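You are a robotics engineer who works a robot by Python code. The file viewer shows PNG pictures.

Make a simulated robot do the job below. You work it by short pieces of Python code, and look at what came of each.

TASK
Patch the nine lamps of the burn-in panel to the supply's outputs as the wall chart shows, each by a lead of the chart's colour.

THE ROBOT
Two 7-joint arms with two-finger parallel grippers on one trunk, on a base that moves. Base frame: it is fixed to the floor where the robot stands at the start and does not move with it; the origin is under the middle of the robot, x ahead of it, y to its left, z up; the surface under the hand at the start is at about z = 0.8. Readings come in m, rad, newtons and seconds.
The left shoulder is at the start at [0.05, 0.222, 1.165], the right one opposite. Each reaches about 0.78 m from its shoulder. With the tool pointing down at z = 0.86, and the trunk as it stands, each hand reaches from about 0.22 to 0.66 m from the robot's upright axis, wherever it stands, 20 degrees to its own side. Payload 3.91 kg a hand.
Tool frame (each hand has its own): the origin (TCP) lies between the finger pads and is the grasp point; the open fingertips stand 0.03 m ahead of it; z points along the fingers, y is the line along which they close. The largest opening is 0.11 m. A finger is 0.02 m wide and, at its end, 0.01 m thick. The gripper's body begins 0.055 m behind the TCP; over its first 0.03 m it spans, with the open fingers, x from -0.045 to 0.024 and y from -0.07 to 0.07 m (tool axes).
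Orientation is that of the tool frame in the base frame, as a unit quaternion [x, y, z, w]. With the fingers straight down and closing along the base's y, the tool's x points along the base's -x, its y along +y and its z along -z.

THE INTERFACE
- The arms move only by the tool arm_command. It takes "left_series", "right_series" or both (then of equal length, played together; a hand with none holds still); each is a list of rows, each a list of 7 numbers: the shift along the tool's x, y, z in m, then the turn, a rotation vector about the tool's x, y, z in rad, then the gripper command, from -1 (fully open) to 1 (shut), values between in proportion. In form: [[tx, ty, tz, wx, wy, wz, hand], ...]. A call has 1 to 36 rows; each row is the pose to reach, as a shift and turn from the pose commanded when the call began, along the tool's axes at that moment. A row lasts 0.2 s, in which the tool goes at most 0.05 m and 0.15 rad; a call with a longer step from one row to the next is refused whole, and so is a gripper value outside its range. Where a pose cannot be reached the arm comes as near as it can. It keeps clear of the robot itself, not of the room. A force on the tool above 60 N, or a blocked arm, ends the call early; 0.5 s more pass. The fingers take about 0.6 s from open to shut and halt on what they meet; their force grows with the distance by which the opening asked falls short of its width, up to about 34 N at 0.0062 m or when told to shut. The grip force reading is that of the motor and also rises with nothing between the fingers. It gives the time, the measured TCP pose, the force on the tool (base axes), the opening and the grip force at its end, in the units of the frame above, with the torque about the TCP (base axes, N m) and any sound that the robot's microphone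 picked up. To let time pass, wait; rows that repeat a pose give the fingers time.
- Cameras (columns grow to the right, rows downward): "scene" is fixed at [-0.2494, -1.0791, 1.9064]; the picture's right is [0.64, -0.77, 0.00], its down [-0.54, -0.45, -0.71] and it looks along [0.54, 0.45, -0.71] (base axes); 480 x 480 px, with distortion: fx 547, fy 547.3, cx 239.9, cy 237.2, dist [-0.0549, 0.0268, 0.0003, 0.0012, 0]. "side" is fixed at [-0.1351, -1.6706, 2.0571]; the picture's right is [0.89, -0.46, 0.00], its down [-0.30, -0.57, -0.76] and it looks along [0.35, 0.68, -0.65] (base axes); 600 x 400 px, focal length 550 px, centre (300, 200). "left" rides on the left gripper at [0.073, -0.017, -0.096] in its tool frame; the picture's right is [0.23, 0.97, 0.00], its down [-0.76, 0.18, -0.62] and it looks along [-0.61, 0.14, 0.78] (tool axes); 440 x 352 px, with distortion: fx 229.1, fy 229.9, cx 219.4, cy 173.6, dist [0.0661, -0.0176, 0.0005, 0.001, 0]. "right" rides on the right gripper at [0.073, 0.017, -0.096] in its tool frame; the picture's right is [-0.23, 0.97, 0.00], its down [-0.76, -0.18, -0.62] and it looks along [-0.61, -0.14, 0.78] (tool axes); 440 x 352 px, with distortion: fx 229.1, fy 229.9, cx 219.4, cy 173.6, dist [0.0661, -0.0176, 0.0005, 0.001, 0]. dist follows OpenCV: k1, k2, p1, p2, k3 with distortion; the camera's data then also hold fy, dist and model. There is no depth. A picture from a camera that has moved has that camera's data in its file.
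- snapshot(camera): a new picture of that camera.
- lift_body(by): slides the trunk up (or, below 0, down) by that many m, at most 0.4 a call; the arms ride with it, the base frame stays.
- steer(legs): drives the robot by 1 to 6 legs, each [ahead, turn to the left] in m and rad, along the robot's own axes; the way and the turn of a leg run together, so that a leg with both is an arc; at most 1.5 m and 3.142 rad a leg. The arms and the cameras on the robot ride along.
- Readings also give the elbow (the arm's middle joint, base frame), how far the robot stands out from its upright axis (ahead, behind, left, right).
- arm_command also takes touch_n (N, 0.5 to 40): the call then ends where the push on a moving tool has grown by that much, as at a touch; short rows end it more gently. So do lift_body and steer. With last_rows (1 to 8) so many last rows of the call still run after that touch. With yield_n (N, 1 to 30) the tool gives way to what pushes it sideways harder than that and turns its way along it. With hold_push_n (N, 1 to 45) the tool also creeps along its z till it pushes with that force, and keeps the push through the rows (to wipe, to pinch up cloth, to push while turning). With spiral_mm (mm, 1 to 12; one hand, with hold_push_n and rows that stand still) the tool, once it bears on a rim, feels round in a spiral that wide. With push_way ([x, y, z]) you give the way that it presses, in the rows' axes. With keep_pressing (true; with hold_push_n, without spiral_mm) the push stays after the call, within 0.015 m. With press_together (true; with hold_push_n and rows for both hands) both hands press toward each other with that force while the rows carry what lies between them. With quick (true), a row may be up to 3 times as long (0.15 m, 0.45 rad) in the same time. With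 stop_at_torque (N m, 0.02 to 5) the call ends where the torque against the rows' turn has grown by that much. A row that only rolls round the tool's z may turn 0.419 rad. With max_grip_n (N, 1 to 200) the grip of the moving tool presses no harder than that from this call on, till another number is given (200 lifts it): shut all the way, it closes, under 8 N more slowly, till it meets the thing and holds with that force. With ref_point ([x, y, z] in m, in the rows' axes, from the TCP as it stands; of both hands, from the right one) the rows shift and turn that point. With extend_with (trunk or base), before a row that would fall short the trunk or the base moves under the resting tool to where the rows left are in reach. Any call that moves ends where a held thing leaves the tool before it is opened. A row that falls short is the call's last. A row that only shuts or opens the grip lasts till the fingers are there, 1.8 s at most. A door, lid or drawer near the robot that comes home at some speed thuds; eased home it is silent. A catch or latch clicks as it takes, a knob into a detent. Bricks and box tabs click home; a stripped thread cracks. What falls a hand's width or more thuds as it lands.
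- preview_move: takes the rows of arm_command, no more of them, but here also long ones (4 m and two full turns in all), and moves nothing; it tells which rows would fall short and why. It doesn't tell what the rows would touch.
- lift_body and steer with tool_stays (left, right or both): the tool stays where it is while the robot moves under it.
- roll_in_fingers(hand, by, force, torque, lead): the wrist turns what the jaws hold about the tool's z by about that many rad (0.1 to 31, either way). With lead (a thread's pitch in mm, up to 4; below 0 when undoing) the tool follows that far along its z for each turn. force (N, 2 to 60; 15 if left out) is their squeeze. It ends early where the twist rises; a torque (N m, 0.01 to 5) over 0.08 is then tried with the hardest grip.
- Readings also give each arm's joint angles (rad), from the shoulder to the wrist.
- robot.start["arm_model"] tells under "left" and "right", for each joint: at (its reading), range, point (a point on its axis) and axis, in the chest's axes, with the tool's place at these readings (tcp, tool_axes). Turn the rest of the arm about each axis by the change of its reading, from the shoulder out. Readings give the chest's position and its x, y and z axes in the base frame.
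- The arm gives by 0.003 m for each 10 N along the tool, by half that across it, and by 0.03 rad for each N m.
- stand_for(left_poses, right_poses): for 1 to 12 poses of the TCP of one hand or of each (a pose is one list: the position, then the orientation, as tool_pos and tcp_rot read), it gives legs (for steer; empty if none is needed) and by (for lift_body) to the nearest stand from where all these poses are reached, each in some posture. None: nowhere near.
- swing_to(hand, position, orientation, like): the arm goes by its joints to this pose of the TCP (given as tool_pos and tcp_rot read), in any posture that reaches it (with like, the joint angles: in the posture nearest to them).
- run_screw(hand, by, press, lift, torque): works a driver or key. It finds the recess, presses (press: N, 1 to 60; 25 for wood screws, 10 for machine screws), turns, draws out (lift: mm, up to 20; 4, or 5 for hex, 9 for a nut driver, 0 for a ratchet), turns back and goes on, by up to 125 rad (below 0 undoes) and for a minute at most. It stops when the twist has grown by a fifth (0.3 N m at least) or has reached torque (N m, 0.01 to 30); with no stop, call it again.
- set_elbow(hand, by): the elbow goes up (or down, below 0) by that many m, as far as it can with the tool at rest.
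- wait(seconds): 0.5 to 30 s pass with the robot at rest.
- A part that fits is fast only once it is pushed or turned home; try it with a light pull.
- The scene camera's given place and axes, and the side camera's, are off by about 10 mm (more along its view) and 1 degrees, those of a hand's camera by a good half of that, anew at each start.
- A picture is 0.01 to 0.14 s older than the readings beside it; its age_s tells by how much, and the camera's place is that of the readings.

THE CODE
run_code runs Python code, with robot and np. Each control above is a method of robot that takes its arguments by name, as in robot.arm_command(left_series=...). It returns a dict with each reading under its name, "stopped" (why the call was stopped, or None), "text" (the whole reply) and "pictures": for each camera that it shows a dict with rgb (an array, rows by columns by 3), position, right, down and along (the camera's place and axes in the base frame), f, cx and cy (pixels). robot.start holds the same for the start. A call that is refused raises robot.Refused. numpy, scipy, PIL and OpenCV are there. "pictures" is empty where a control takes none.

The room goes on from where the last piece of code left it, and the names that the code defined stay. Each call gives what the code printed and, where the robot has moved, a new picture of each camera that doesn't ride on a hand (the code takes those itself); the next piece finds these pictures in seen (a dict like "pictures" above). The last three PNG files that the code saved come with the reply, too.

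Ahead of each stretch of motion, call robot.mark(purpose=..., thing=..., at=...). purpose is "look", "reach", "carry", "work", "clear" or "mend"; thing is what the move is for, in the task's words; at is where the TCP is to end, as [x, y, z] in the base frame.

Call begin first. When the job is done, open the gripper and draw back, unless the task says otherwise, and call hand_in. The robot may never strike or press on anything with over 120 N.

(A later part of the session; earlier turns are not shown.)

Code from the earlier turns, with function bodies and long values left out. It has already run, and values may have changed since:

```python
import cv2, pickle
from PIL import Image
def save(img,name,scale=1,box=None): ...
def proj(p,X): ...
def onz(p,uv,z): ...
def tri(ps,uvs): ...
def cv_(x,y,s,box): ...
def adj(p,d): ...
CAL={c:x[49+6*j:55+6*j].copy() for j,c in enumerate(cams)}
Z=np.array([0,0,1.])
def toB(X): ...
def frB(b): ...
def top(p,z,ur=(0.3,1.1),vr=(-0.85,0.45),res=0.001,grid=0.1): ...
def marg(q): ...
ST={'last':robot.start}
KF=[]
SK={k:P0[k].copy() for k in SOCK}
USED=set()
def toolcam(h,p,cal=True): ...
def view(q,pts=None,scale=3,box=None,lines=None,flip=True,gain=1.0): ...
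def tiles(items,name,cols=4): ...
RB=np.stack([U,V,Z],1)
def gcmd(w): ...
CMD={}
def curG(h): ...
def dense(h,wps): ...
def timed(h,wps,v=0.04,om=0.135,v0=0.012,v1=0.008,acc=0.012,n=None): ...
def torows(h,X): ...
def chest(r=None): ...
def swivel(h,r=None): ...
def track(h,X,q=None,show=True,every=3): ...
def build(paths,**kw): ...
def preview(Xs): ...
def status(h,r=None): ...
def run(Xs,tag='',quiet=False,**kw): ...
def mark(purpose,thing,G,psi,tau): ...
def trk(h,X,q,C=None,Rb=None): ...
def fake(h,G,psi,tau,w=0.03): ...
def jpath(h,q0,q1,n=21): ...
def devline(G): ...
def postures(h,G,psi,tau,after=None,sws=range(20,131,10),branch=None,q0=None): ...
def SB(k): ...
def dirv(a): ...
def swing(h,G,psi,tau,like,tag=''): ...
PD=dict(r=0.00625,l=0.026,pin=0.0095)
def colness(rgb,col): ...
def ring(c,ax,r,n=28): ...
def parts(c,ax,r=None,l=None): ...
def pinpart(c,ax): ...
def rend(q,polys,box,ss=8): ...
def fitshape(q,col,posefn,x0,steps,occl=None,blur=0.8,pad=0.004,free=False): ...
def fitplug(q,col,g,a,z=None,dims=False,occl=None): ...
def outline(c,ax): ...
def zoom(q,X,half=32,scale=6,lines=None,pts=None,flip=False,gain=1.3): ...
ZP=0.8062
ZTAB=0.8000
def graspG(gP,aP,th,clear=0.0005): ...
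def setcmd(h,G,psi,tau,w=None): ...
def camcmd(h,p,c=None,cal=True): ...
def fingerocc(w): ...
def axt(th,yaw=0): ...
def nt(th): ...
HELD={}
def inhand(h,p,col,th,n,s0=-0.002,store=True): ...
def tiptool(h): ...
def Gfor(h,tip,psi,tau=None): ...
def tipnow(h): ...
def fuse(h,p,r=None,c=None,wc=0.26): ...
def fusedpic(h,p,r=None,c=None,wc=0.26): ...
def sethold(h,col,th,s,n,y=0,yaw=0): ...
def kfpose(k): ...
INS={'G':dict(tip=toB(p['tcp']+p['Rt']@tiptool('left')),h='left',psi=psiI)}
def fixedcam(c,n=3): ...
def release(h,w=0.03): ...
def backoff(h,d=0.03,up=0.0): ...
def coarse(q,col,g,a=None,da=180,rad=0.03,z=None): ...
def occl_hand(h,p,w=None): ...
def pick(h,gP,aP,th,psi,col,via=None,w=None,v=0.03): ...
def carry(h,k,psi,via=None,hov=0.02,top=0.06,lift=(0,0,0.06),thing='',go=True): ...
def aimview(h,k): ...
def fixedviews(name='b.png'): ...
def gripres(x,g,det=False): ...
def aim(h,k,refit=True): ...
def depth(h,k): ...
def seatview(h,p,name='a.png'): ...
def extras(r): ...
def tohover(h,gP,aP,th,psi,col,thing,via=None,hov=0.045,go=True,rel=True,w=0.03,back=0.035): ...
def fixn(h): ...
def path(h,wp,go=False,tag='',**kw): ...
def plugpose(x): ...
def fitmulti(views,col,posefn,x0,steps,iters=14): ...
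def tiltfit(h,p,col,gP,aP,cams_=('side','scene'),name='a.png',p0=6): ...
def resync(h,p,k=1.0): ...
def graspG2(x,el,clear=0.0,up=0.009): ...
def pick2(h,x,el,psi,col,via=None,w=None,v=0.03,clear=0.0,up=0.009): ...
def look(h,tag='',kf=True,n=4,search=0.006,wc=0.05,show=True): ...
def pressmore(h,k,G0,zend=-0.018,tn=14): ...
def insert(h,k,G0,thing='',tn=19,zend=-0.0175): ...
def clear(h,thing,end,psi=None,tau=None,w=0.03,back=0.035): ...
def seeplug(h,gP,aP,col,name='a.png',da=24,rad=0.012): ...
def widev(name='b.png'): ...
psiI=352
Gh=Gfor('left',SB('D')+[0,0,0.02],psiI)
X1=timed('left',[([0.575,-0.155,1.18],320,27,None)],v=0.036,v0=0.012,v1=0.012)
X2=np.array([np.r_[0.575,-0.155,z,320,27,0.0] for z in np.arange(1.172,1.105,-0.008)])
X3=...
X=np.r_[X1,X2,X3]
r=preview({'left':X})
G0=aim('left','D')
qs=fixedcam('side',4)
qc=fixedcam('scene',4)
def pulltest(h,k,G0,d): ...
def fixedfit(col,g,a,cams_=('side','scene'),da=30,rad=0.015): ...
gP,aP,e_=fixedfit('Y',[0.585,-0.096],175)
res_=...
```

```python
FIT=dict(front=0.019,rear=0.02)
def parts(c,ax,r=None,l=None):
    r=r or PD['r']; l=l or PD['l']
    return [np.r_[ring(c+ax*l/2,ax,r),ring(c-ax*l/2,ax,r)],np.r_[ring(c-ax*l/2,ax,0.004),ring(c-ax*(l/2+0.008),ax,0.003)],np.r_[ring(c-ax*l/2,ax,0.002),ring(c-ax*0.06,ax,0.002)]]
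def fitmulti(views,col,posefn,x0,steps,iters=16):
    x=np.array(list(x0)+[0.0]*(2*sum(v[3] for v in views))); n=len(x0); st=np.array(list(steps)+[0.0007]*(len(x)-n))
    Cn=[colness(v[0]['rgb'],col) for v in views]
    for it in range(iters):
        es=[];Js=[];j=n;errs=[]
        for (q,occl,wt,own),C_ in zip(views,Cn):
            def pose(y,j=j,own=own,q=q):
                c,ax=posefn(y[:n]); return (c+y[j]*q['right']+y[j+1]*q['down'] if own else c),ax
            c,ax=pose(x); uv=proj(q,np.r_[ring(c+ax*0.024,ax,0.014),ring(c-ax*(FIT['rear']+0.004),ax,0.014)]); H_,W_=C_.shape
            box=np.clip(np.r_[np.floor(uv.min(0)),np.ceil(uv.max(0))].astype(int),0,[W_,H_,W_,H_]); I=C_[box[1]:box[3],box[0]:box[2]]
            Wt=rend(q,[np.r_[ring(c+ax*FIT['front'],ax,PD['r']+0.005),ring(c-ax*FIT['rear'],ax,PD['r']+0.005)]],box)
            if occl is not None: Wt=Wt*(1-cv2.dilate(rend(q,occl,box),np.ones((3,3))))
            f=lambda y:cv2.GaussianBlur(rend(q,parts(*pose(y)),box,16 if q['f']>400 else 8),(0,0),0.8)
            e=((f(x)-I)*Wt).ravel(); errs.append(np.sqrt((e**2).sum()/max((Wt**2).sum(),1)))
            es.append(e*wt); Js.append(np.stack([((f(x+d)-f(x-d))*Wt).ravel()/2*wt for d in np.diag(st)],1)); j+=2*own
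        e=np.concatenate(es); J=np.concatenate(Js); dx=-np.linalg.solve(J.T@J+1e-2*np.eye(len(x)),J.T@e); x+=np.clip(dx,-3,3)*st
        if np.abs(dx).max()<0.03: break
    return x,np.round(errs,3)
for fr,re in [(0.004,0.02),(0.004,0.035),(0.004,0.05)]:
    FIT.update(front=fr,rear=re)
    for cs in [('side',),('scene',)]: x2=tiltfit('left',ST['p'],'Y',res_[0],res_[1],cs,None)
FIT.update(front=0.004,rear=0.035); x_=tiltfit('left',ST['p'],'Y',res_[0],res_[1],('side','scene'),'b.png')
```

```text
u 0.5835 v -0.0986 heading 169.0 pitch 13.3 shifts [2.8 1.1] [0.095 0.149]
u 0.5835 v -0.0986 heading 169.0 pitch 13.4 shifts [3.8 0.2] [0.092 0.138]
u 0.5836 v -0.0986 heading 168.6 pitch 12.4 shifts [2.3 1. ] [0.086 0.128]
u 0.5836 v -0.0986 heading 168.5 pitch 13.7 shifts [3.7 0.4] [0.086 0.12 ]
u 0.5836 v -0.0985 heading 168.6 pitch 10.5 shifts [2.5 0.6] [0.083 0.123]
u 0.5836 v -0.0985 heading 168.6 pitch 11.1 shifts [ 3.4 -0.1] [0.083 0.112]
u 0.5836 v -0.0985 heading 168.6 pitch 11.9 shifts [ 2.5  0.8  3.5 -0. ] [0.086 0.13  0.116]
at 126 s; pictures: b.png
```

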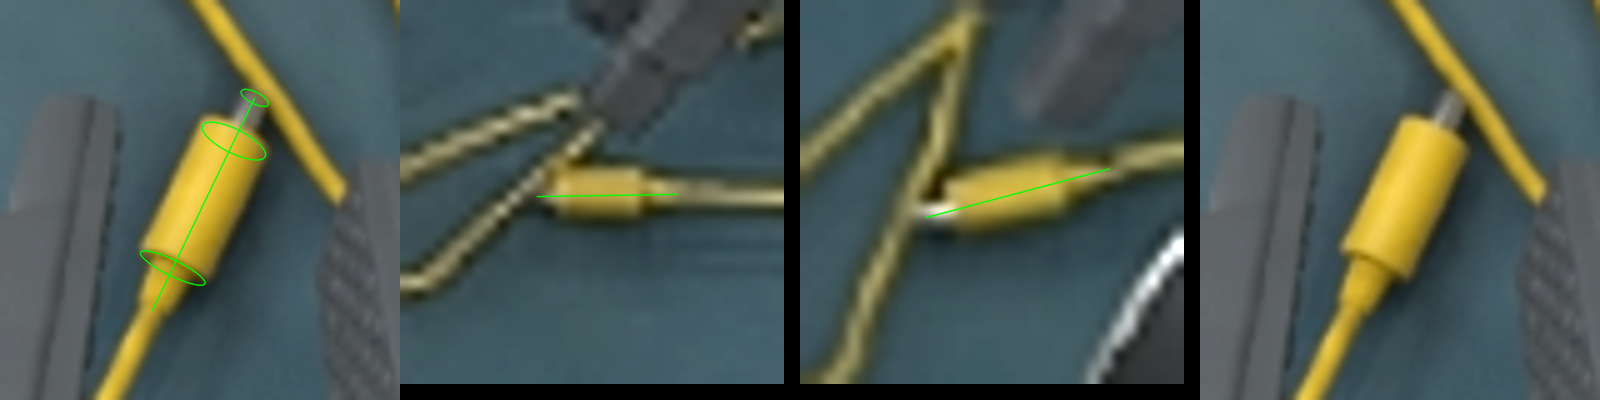

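```python
FIT.update(front=0.019,rear=0.025)
x_=np.array([0.5836,-0.0985,168.7,12.5])
mark('reach','other plug of the yellow lead for lamp 6',graspG2(x_,56),x_[2]+180,-34)
im=pick2('left',x_,56,x_[2]+180,'Y',w=0.026)
save(im,'b.png',0.5)
if 0.0095<ST['last']['left_grip_width']<0.013:
    p=carry('left','6',360,via=[([0.70,-0.10,0.96],352,5,None)],thing='yellow lead to lamp 6',top=0.075)
    fixedviews('c.png')
```

```text
9 rows: every row is in reach
left G [ 0.5814 -0.0989  0.8052] psi 348.6 tau -34.0 err mm [-0.8 -0.7 -0.4] w 0.0111 gf 33.8 F [-1.2 -0.3  0.1] 
   q [1.435, 0.424, -1.96, 1.351, 1.939, -1.562, 0.675] elbow [0.54  0.077 1.114] chest z 1.1619
fused TCP minus commanded (mm) [-0.3 -0.6 -0.3] rot (mrad) [ 1.4 -1.5 -0.4]
in hand: s -2.9 y -0.3 mm yaw 1.0  err 0.309  n 2.8
Fz 0.0  theta 43.5  n 2.7  s expected -2.3
my track: margin 0.42 dq 0.18 elbow v 0.13 z 1.13 end [ 1.55  0.42 -1.91  1.38  0.82 -0.92  1.38]
14 rows: every row is in reach
left G [ 0.8625 -0.1394  0.8933] psi 359.8 tau 43.7 err mm [-1.7 -2.7 -0.7] w 0.0111 gf 34.2 F [-1.4 -0.2 -0.3] 
   q [1.606, 0.4, -1.986, 1.396, 0.846, -0.89, 1.426] elbow [0.543 0.067 1.159] chest z 1.1576
fused TCP minus commanded (mm) [-1.6 -2.4 -0.5] rot (mrad) [ 1.8 -4.  -1.2]
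seen 6
at 132 s; pictures: scene, side, b.png, a.png, c.png
```

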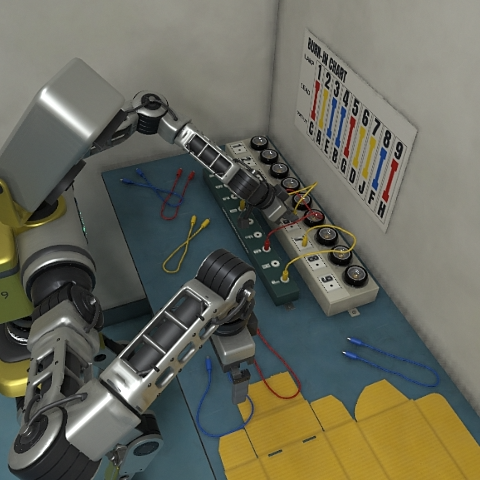

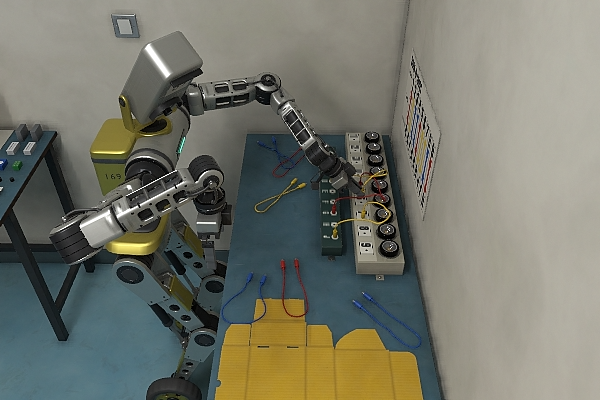

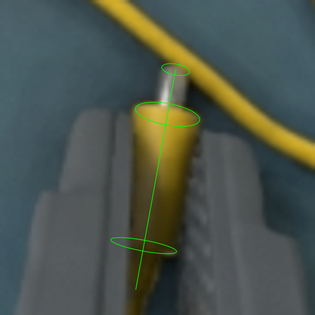

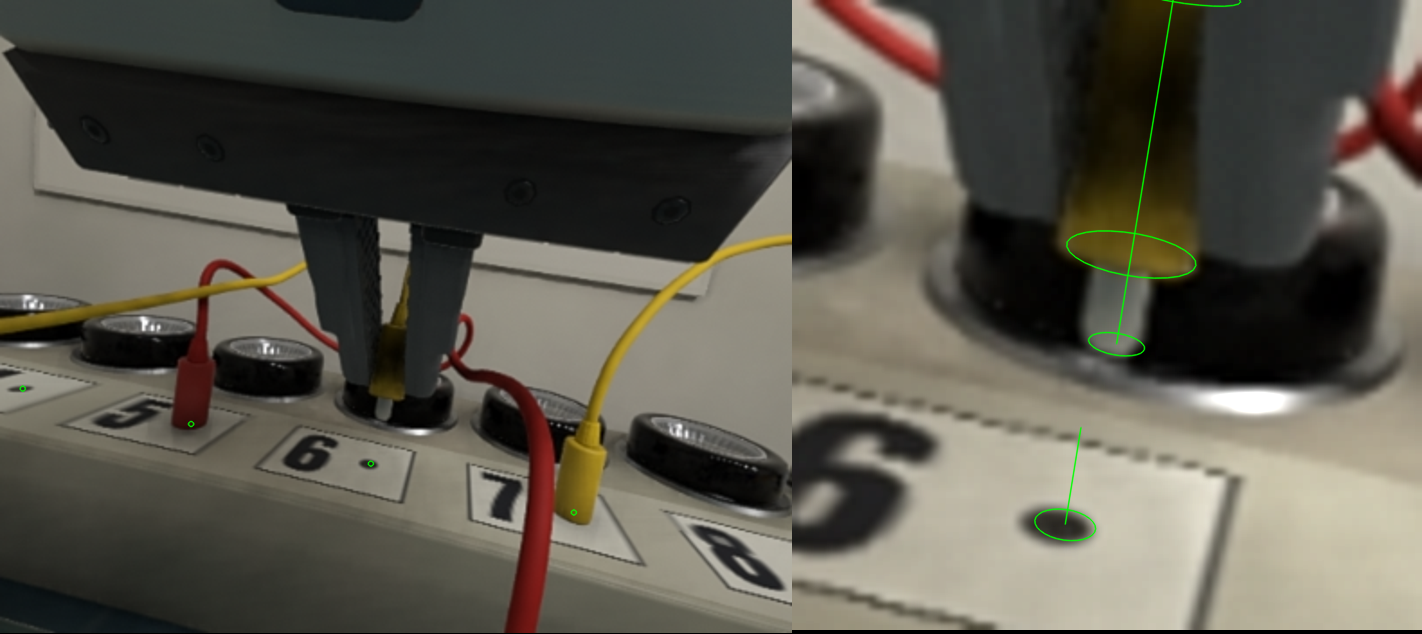

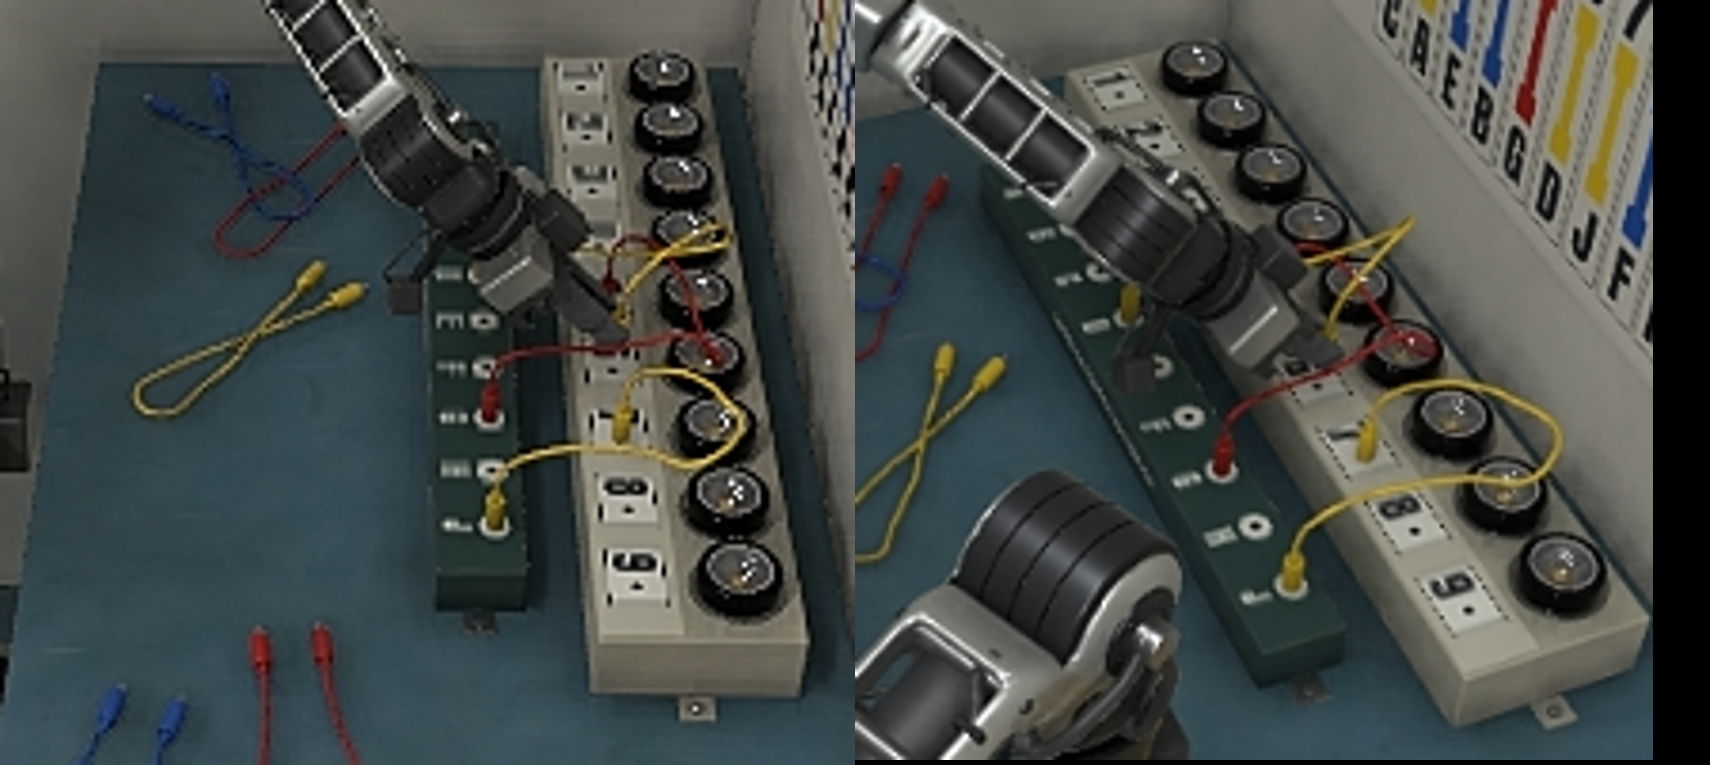

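```python
G0=aim('left','6')
ok=insert('left','6',G0,'yellow lead into lamp 6')
qs=fixedcam('side',4); qc=fixedcam('scene',4)
tiles([top(qs,ZP,(0.44,0.80),(-0.16,0.36),0.0007,0.05),top(qc,ZP,(0.44,0.80),(-0.16,0.36),0.0007,0.05)],'b.png',2)
```

```text
frame offset [-0.6  0.   0.1 -0.1 -0.5 -0.2]
to socket mm [  1.2   3.1 -19.8]
  >> STOPPED: stopped in row 15 (left hand): the force on the tool changed by as much as was asked; the commanded pose now lies on the row's line, as far along as the tool got
depth -0.1 F [-2.4 -0.6  4. ] w 0.0111
NOT HOME
at 136 s; pictures: scene, side, a.png, b.png
```

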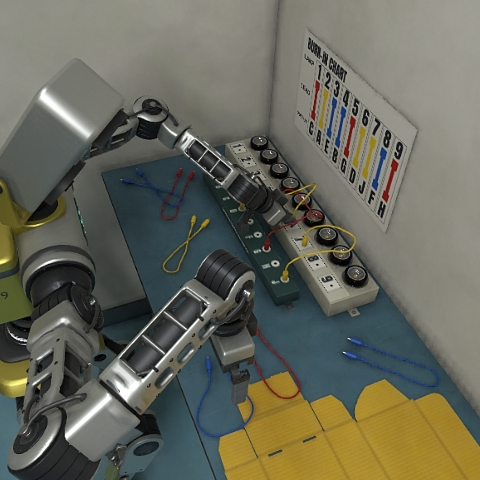

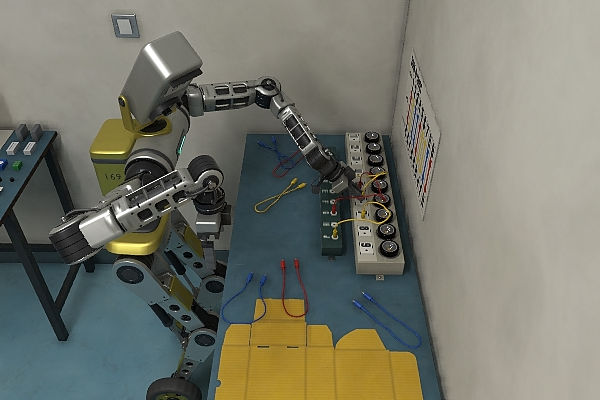

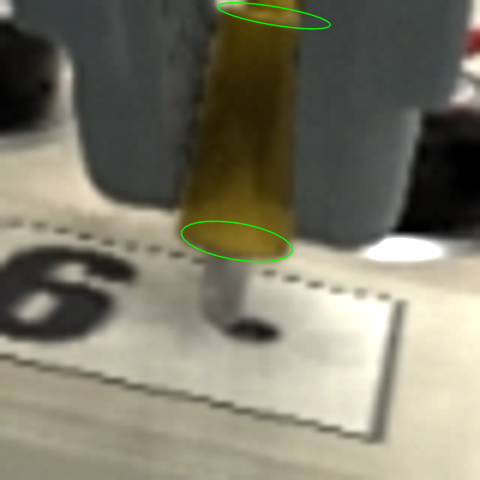

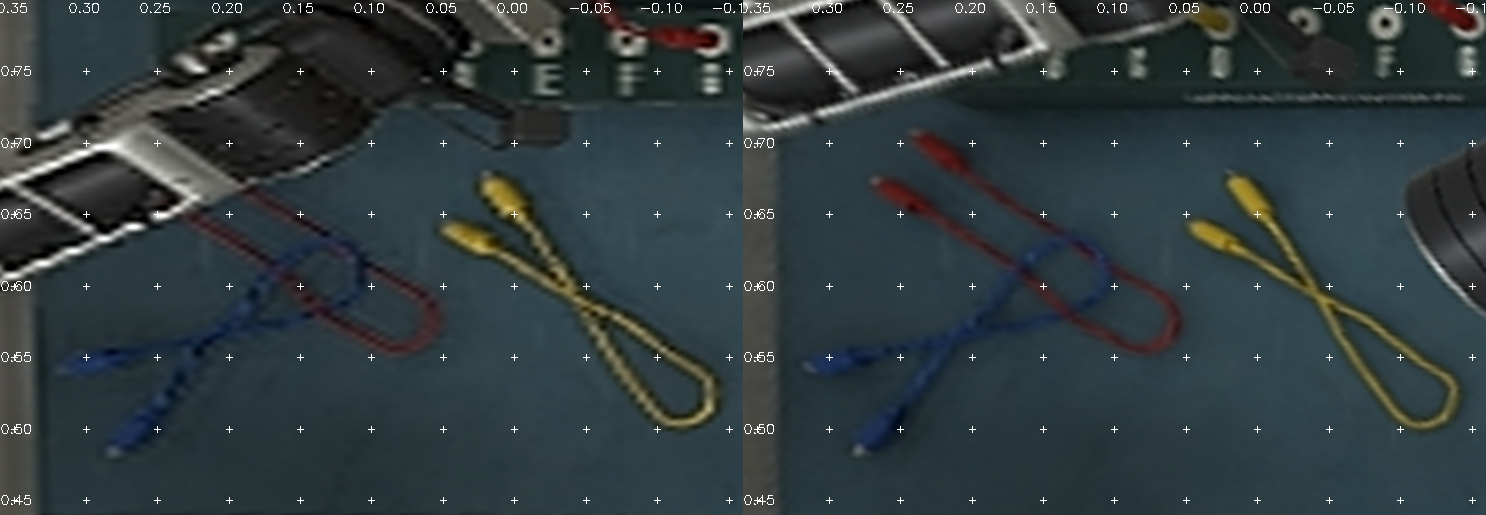

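```python
d,tip,p=depth('left','6'); print('tip-socket',((tip-SB('6'))*1000).round(1))
H=HELD['left']; q=adj(p,CAL['left'])
hole=onz(q,[439,351]-((np.array([252,330])+.5)/6-.5)-[439,351]+np.round(proj(toolcam('left',p),H['c']+H['ax']*0.012)[0])+39,SK['6'][2]); print('hole seen - model',(toB(hole[0]-SK['6'])*1000).round(1))
Gn=curG('left')+np.r_[(toB(hole[0])-tip)[:2]*0.9,0.004]
c=CMD['left']; mark('mend','yellow lead into lamp 6',Gn,c['psi'],c['tau'])
X=np.array([np.r_[curG('left')+[0,0,0.003],c['psi'],c['tau'],0],np.r_[(curG('left')+Gn)/2+[0,0,0.003],c['psi'],c['tau'],0],np.r_[Gn,c['psi'],c['tau'],0]])
run({'left':X},'mend 6',quiet=True)
def aimview(h,k,wide=True):
    p=look(h,'hov'+k,search=0.008,show=False); q=adj(p,CAL[h]); H=HELD[h]
    tip=toB(p['tcp']+p['Rt']@tiptool(h)); print('seen',''.join(KF[-1]['obs']),'tip-socket by pose',((tip-SB(k))*1000).round(1))
    if k in KF[-1]['obs']: print('socket seen - model',(toB(onz(q,KF[-1]['obs'][k],SK[k][2])[0]-SK[k])*1000).round(1))
    foot=np.r_[(p['tcp']+p['Rt']@tiptool(h))[:2],SK[k][2]]
    ln=[P@p['Rt'].T+p['tcp'] for P in outline(H['c'],H['ax'])[:2]]+[ring(foot,Z,0.0027)]
    b=zoom(q,SK[k]+Z*0.016,38,6,ln,flip=True,gain=1.4)
    if wide:
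        a=view(q,None,1.8,(0,0,440,254)); out=np.zeros((458,a.shape[1]+456,3),np.uint8); out[:a.shape[0],:a.shape[1]]=a; out[:456,a.shape[1]:]=b; b=out
    Image.fromarray(b).save('a.png'); return p
p=aimview('left','6',False)
```

```text
tip-socket [1.7 2.9 0.1]
hole seen - model [ 0.1 -0.6  0. ]
fused TCP minus commanded (mm) [ 1.   0.7 -3.2] rot (mrad) [-0.6  0.9 -0.3]
seen 46 tip-socket by pose [0.8 0.5 1.1]
socket seen - model [-2.   0.2  0. ]
at 136 s; pictures: scene, side, a.png
```

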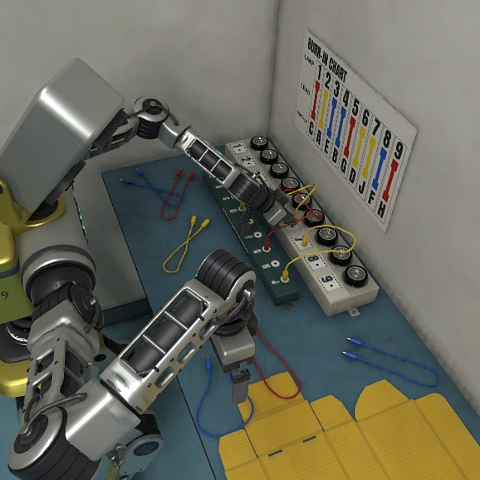

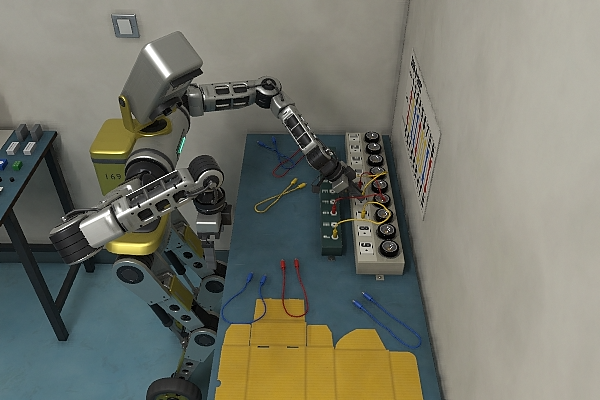

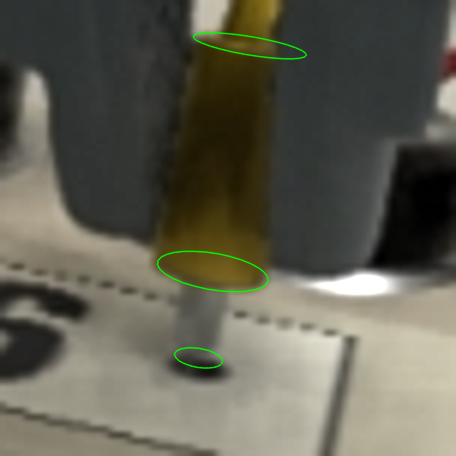

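```python
KF[-1]['obs']={}
resync('left',p)
G0=curG('left')+[-0.001,-0.0004,-0.0011]
def insert(h,k,G0,thing='',tn=19,zend=-0.0170):
    c=CMD[h]; psi,tau=c['psi'],c['tau']; z0=curG(h)[2]-G0[2]
    zs=[z for z in [0.03,0.024,0.018,0.0125,0.008,0.0045] if z<z0-0.002]+list(np.linspace(min(0.002,z0),zend,13))+[zend,zend]
    mark('work',thing,G0-[0,0,0.009],psi,tau)
    r=run({h:np.array([np.r_[G0+[0,0,z],psi,tau,0.0] for z in zs])},'insert '+k,quiet=True,touch_n=tn)
    d,tip,p=depth(h,k); F=toB(r[h+'_ft_force']); print('depth %.1f'%d,'F',F.round(1),'w',r[h+'_grip_width'],'tip-socket',((tip-SB(k))*1000).round(1))
    setcmd(h,G0+[0,0,-d/1000-max(F[2],0)/1650 if r['stopped'] else zend],psi,tau)
    if not('snap' in str(r.get('heard','')) and d>7.8) : print('NOT HOME'); seatview(h,p); return False
    return pulltest(h,k,G0,d)
ok=insert('left','6',G0,'yellow lead into lamp 6')
```

```text
>> heard : snap
depth 9.0 F [-3.1  2.4 13.4] w 0.0111 tip-socket [-0.4 -0.1 -9. ]
after pull: depth 8.5 F [1.2 2.2 0.3] tip-socket [-0.6 -1.  -8.5]
CHECK
at 141 s; pictures: scene, side, a.png
```

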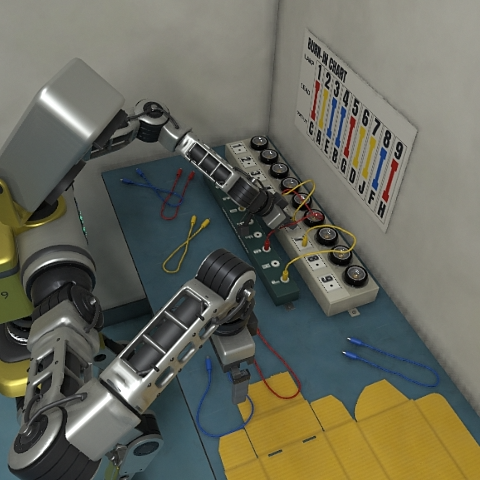

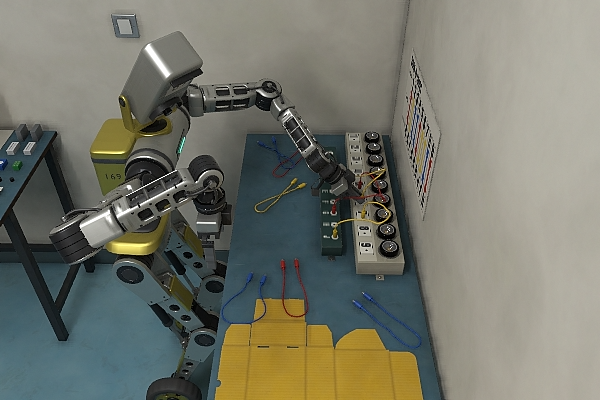

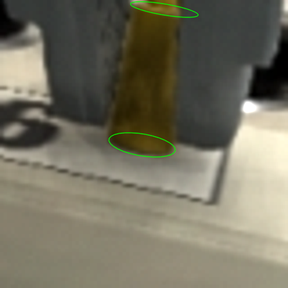

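```python
def pulltest(h,k,G0,d,up=None):
    c=CMD[h]; psi,tau=c['psi'],c['tau']; F0=ST['last'].get(h+'_mean force',ST['last'][h+'_ft_force'])[2]
    z0=curG(h)[2]-G0[2]; first=up is None; up=(max(F0,0)+3.0)/1650 if first else up
    zs=z0+up*np.array([0.45,0.85,1,1,1] if first else [1,1,1])
    r=run({h:np.array([np.r_[G0+[0,0,z],psi,tau,0.0] for z in zs])},'pull '+k,quiet=True)
    d2,tip,p=depth(h,k); F=toB(r[h+'_mean force']); print('after pull: depth %.1f'%d2,'F',F.round(1),'tip-socket',((tip-SB(k))*1000).round(1))
    if first and F[2]>-0.9 and d2>d-1.2: return pulltest(h,k,G0,d,0.002)
    save(seatview(h,p,None),'a.png',0.5); ok=d2>d-1.3 and F[2]<-0.8
    if ok: USED.add(k); INS[k]=dict(tip=tip,h=h,psi=psi)
    print('HOLDS' if ok else 'CHECK'); return ok
ok=pulltest('left','6',G0,9.0,0.002)
qs=fixedcam('side',4); qc=fixedcam('scene',4)
print(coarse(qs,'Y',[0.662,0.005],33,24,0.01),coarse(qc,'Y',[0.662,0.005],33,24,0.01)); print(coarse(qs,'Y',[0.635,0.03],63,24,0.01),coarse(qc,'Y',[0.635,0.03],63,24,0.01))
tiles([view(qs,None,14,(265,172,310,208),flip=False),view(qc,None,11,(168,212,214,258),flip=False)],'b.png',2)
```

```text
after pull: depth 8.9 F [ 4.1  0.3 -4.4] tip-socket [-0.2 -0.8 -8.9]
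HOLDS
(array([0.665 , 0.004 , 0.8062]), np.float64(41.0), np.float32(0.32456356)) (array([0.664 , 0.006 , 0.8062]), np.float64(41.0), np.float32(0.2785882))
(array([0.636 , 0.031 , 0.8062]), np.float64(67.0), np.float32(0.25877345)) (array([0.636 , 0.031 , 0.8062]), np.float64(63.0), np.float32(0.2150393))
at 141 s; pictures: scene, side, a.png, b.png
```

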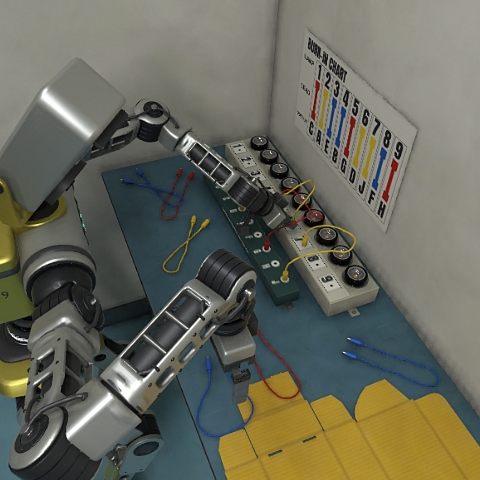

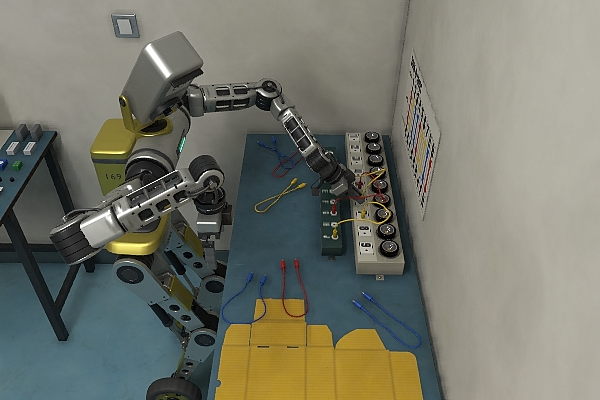

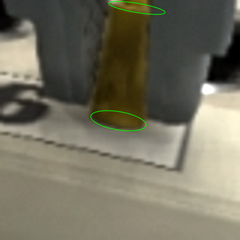

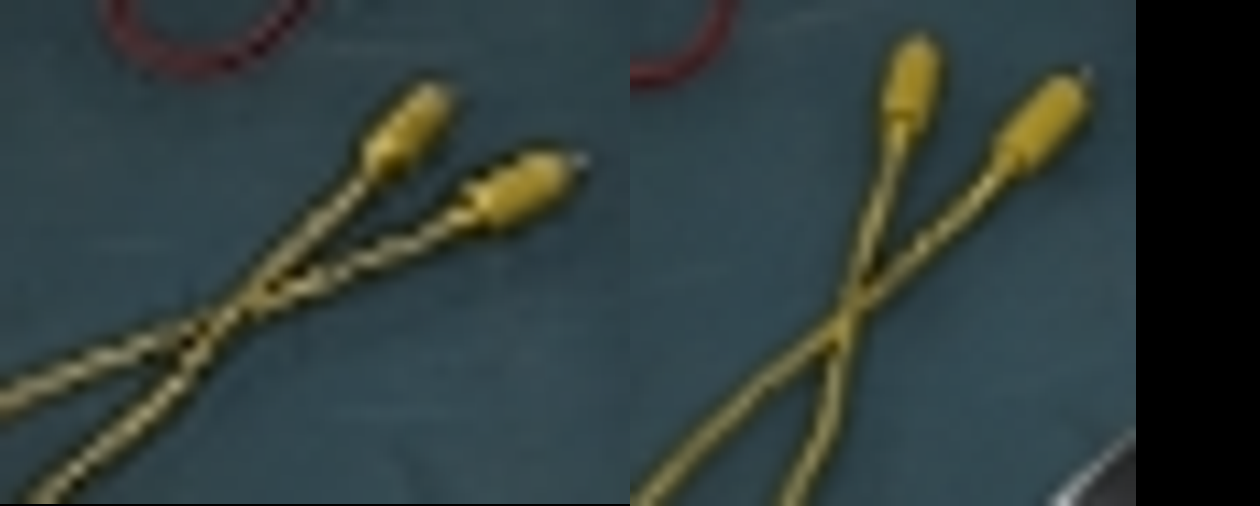

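```python
gP=np.array([0.636,0.031,ZP]); aP=64
b=backoff('left',0.035)
res_=tohover('left',gP,aP,45,aP+180,'Y','yellow lead for lamp 2',via=[([0.78,-0.11,0.985],345,28,None),([0.69,-0.03,0.96],295,-8,None)])
```

```text
my track: margin 0.25 dq 0.25 elbow v 0.16 z 1.14 end [ 1.73  0.55 -2.32  2.    1.02 -1.62 -0.43]
26 rows: every row is in reach
left G [0.6362 0.0322 0.8521] psi 243.8 tau -44.9 err mm [-0.6 -0.5 -0.4] w 0.03 gf 0.1 F [0.3 0.1 0.6] 
   q [1.705, 0.572, -2.274, 2.002, 1.007, -1.646, -0.457] elbow [0.518 0.121 1.178] chest z 1.1556
fused TCP minus commanded (mm) [-0.4 -0.7 -0.9] rot (mrad) [-1.9  4.1 -1.2]
plug [0.6339 0.0299 0.8062] heading 60.7 err 0.095 moved mm [-2.1 -1.1  0. ]
at 148 s; pictures: scene, side, a.png
```

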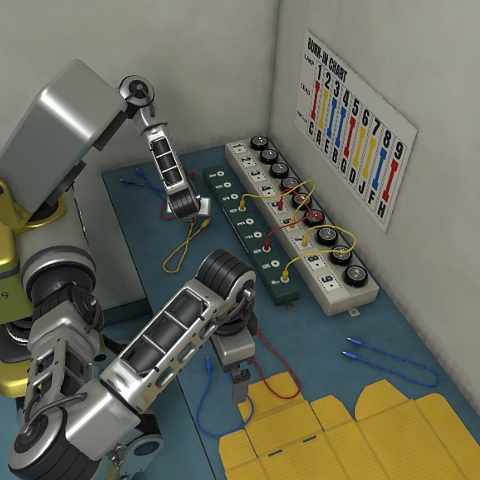

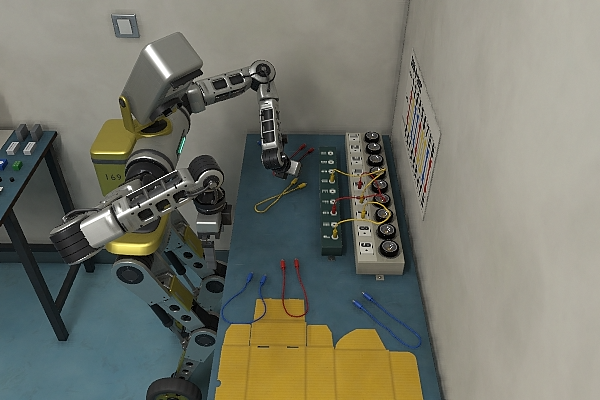

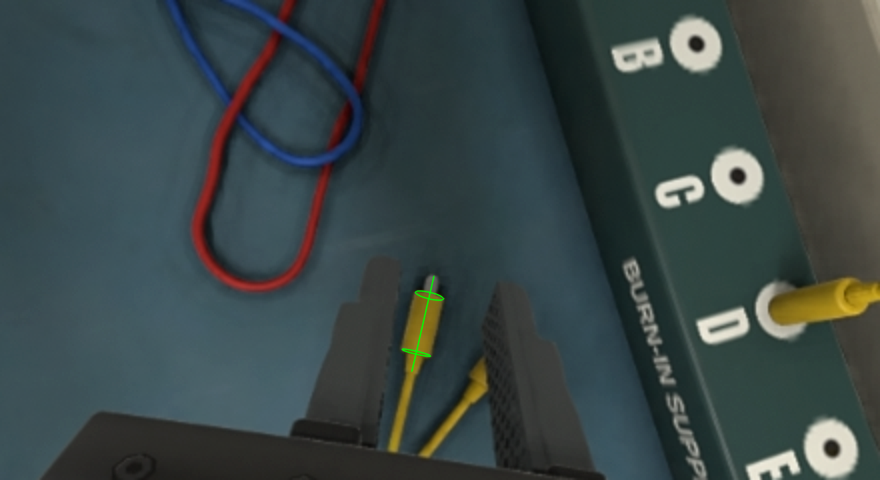

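```python
def carry(h,k,psi,via=None,hov=0.008,top=0.045,lift=(0,0,0.06),thing='',go=True,pre=None,v=0.04):
    th=HELD[h]['th']; Gh=Gfor(h,SB(k)+[0,0,hov],psi); g0=curG(h); c=CMD[h]
    wp=([(g0+lift,None,c['tau']+5,None)] if lift is not None else [])+(via or [])
    gl=np.array(wp[-1][0]) if wp else g0; pl=(wp[-1][1] if wp and wp[-1][1] is not None else c['psi'])
    wp+=[(np.r_[Gh[:2]*0.88+gl[:2]*0.12,Gh[2]+top],psi+0.1*(pl-psi),th-6,None),(Gh+[0,0,0.016],psi,th,None)]
    if pre is None: X=timed(h,wp,v1=0.008,v=v)
    else: X=np.r_[pre,timed(fake(h,pre[-1,:3],pre[-1,3],pre[-1,4],0.0),wp,v1=0.008,v0=0.01,v=v)]
    X=np.r_[X,[np.r_[Gh+[0,0,z],psi,th,0.0] for z in (0.0105,0.006,0.0025,0.0)]]
    qs,Es=trk(h,X,np.array(ST['last'][h+'_joint angles']))
    if qs is not None: print('my track: margin %.2f dq %.2f elbow v %.2f z %.2f end'%(marg(qs).min(),np.abs(np.diff(qs,axis=0)).max(),Es[:,1].max(),Es[:,2].min()),qs[-1].round(2))
    r=preview({h:X})
    if 'every row' not in r['text'] or not go: return None
    mark('carry',thing,Gfor(h,SB(k)-[0,0,0.009],psi),psi,th)
    run({h:X},'carry '+k)
    return aimview(h,k)
gP,aP,_=res_; x_=[gP[0],gP[1],aP,0]
im=pick2('left',x_,45,aP+180,'Y',w=0.026,clear=0.0002); save(im,'b.png',0.4)
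if 0.0095<ST['last']['left_grip_width']<0.013:
    p=carry('left','A',365,via=[([0.68,0.09,0.91],300,5,None)],thing='yellow lead to output A',top=0.035,lift=(0.005,0.01,0.05))
```

```text
7 rows: every row is in reach
left G [0.6328 0.0325 0.8062] psi 240.6 tau -45.1 err mm [-2.1  0.9 -1.1] w 0.0111 gf 34.1 F [-1.5  0.8  3. ] 
   q [1.545, 0.571, -2.271, 1.941, 0.841, -1.618, -0.456] elbow [0.523 0.121 1.143] chest z 1.1602
fused TCP minus commanded (mm) [-1.7  1.1 -1. ] rot (mrad) [ 0.4 -0.7 -0.6]
in hand: s -1.8 y -0.3 mm yaw -0.3  err 0.171  n -0.9
Fz 3.5  theta 45.0  n -0.9  s expected -2.1
my track: margin 0.33 dq 0.25 elbow v 0.26 z 1.14 end [ 1.44  1.27 -1.86  1.71  0.71 -0.6   1.08]
27 rows: every row is in reach
left G [0.7674 0.1614 0.8685] psi 364.9 tau 45.0 err mm [0.1 0.1 0.9] w 0.0116 gf 34.1 F [-0.5  0.5 -1.1] 
   q [1.447, 1.276, -1.874, 1.721, 0.719, -0.593, 1.08] elbow [0.37  0.253 1.139] chest z 1.1597
fused TCP minus commanded (mm) [ 0.5 -0.1  1.2] rot (mrad) [-2.6 -1.4 -3. ]
seen ABC134 tip-socket by pose [ 0.5 -0.3  9.3]
socket seen - model [ 1.3 -0.7  0. ]
at 155 s; pictures: scene, side, b.png, a.png
```

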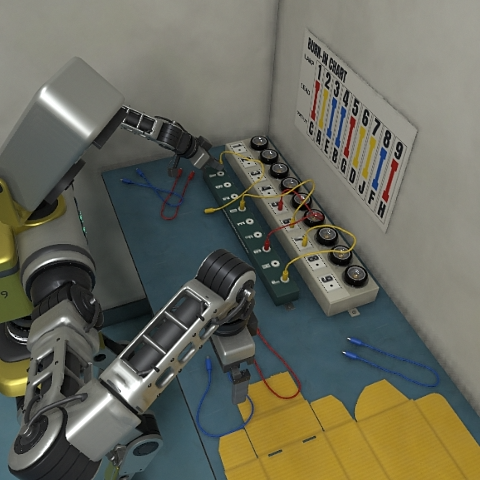

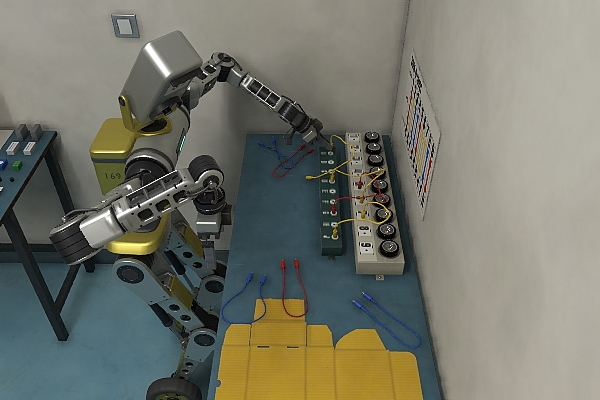

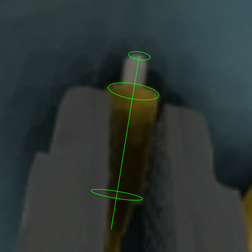

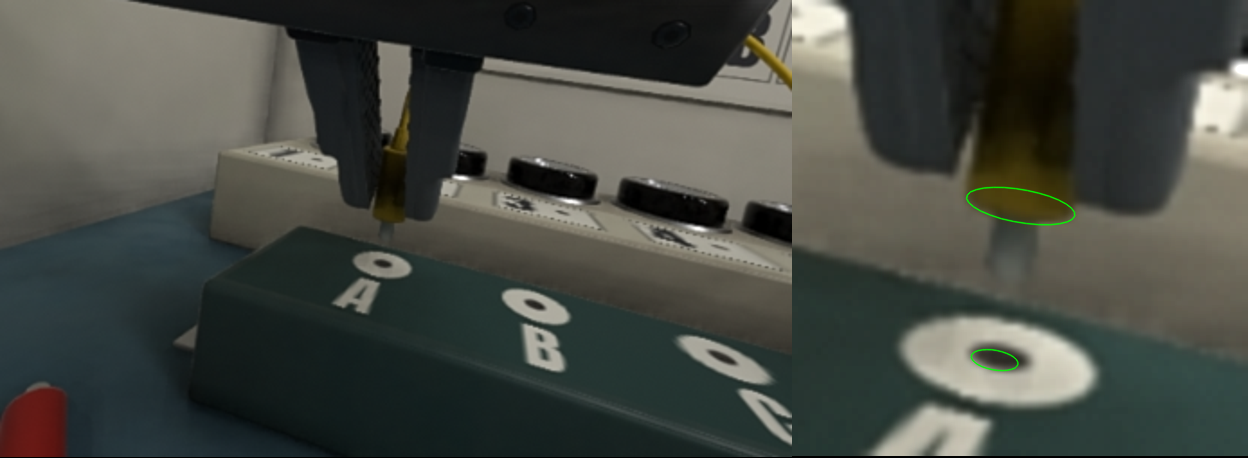

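```python
G0=aim('left','A')
ok=insert('left','A',G0,'yellow lead into output A')
qs=fixedcam('side',4); qc=fixedcam('scene',4)
tiles([view(qs,None,9,(290,135,375,200),flip=False),view(qc,None,6.5,(190,140,300,230),flip=False)],'b.png',2)
```

```text
frame offset [ 0.6  0.  -0.8  0.4  0.1  0. ]
to socket mm [ 0.6 -0.4 -9.2]
  >> heard : snap
depth 9.1 F [-3.6  2.4 13.5] w 0.0116 tip-socket [ 0.2 -0.6 -9.1]
after pull: depth 9.1 F [ 2.4  0.4 -2. ] tip-socket [ 0.1 -1.  -9.1]
HOLDS
at 160 s; pictures: scene, side, a.png, b.png
```

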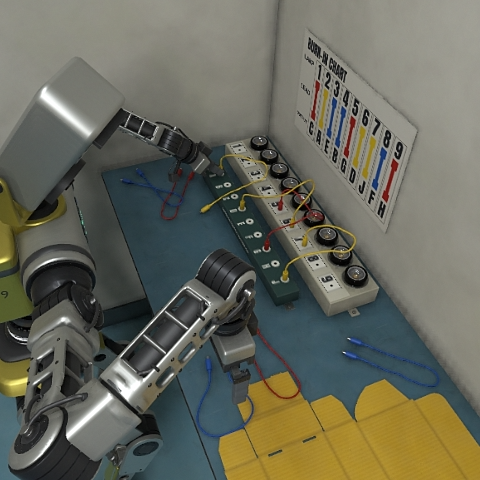

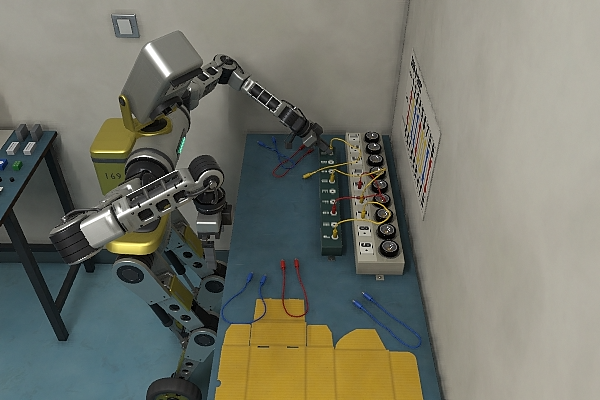

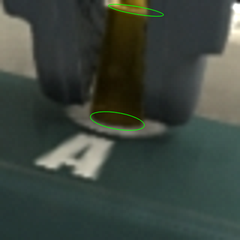

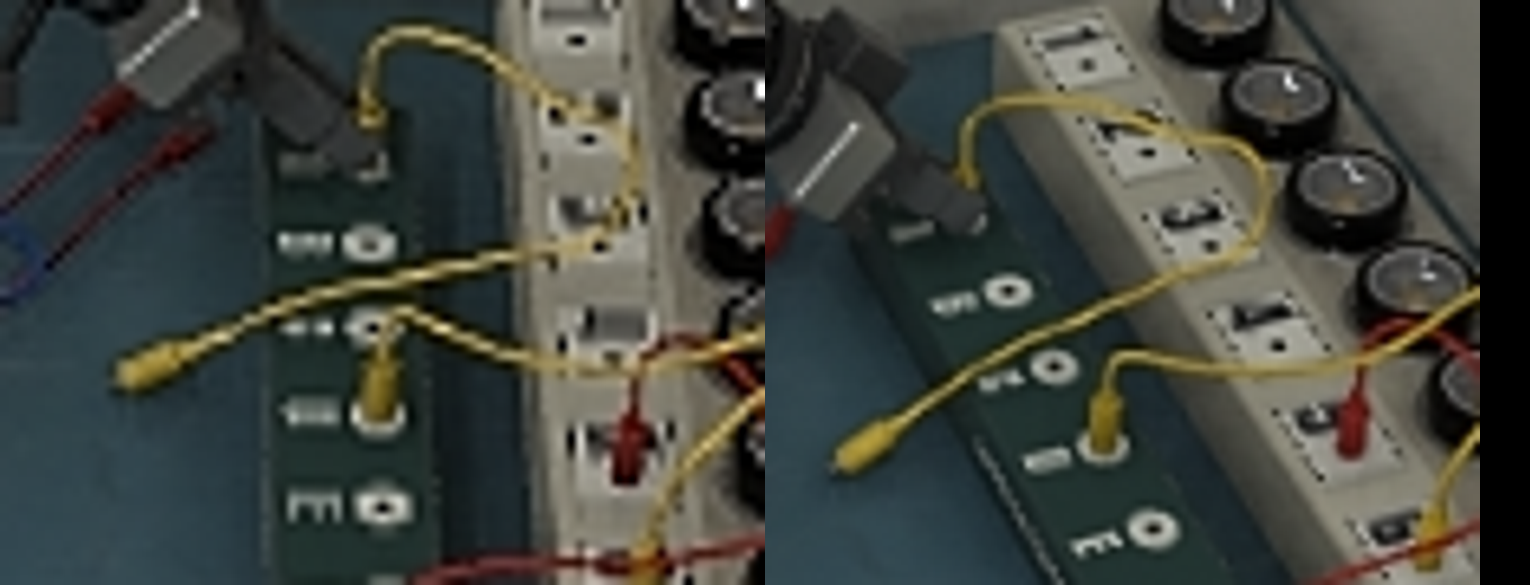

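```python
def plugpose(x):
    pt=np.radians(x[3]); ax=dirv(x[2])*np.cos(pt)-Z*np.sin(pt)
    z=ZTAB+max(PD['r']*np.cos(pt)+PD['l']/2*abs(np.sin(pt)),0.002*np.cos(pt)+(PD['l']/2+PD['pin'])*np.sin(pt))
    return frB([x[0],x[1],z+(x[4] if len(x)==5 else 0)]),RB@ax
def tiltfit(h,p,col,gP,aP,cams_=('side','scene'),name='a.png',p0=6):
    q=adj(p,CAL[h]); fc=[fixedcam(c,4) for c in cams_]
    x,errs=fitmulti([(q,occl_hand(h,p),0.5,0)]+[(f,None,1,1) for f in fc],col,plugpose,[gP[0],gP[1],aP,p0],[0.0004,0.0004,1.5,2.0])
    print('u %.4f v %.4f heading %.1f pitch %.1f'%tuple(x[:4]),'shifts',(x[4:]*1000).round(1),errs); c,ax=plugpose(x[:4])
    if name: tiles([zoom(q,c,45,4,outline(c,ax))]+[zoom(f,c,15,12,outline(c+x[4+2*i]*f['right']+x[5+2*i]*f['down'],ax)[2:3]) for i,f in enumerate(fc)],name,3)
    return x[:4]
tipS=cv_(118,378,9,(290,135)); rearS=cv_(250,320,9,(290,135)); tipC=cv_(838-765,466,6.5,(190,140)); rearC=cv_(960-765,385,6.5,(190,140))
print(toB(tri([qs,qc],[tipS,tipC])),toB(onz(qs,tipS,0.806)),toB(onz(qc,tipC,0.806)))
x_,errs=fitmulti([(qs,None,1,0),(qc,None,1,0)],'Y',plugpose,[0.675,0.04,178,28],[0.0007,0.0007,2,2.5]); print(x_,errs)
G=graspG2(x_,72,0.005); print(G)
gP=toB(plugpose(x_)[0])
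b=backoff('left',0.035); CMD['left']['w']=0.03
X=np.r_[release('left'),timed('left',[(b,None,None,None),([0.71,0.11,0.93],363,20,None),(G+[0,0,0.075],360,-15,None),(G+[0,0,0.045],360,-18,None)])]
track('left',X,every=20); r=preview({'left':X})
if 'every row' in r['text'] and max(errs)<0.3:
    mark('reach','other plug of the yellow lead for lamp 2',G,360,-18); run({'left':X},'hover')
    ST['p']=look('left',kf=False); x2=tiltfit('left',ST['p'],'Y',gP,x_[2],('side','scene'),'b.png',x_[3])
```

```text
[0.6664 0.0515 0.8101] [[0.6665 0.0571 0.806 ]] [[0.6676 0.0553 0.806 ]]
[  0.6819   0.0555 178.9424  31.6674] [0.196 0.159]
[0.682  0.0555 0.8081]
0 [ 1.35  1.26 -1.8   1.7   0.66 -0.58  1.12] sw 105 m 0.76 dq 0.06 [0.37 0.25 1.13]
13 [ 1.51  0.76 -1.81  1.23  1.77 -1.57  0.46] sw 102 m 0.43 dq 0.04 [0.49 0.16 1.14]
14 rows: every row is in reach
left G [0.6826 0.0553 0.8537] psi 360.2 tau -18.0 err mm [ 0.6 -0.1  0.6] w 0.0304 gf 0.1 F [-0.2  0.1 -0.1] 
   q [1.552, 0.757, -1.873, 1.225, 1.808, -1.55, 0.449] elbow [0.496 0.163 1.145] chest z 1.1565
fused TCP minus commanded (mm) [0.2 0.5 0.5] rot (mrad) [-2.7 -1.3  2.8]
u 0.6798 v 0.0560 heading 178.6 pitch 35.0 shifts [2.  1.3 2.4 0.5] [0.086 0.156 0.146]
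at 163 s; pictures: scene, side, b.png
```

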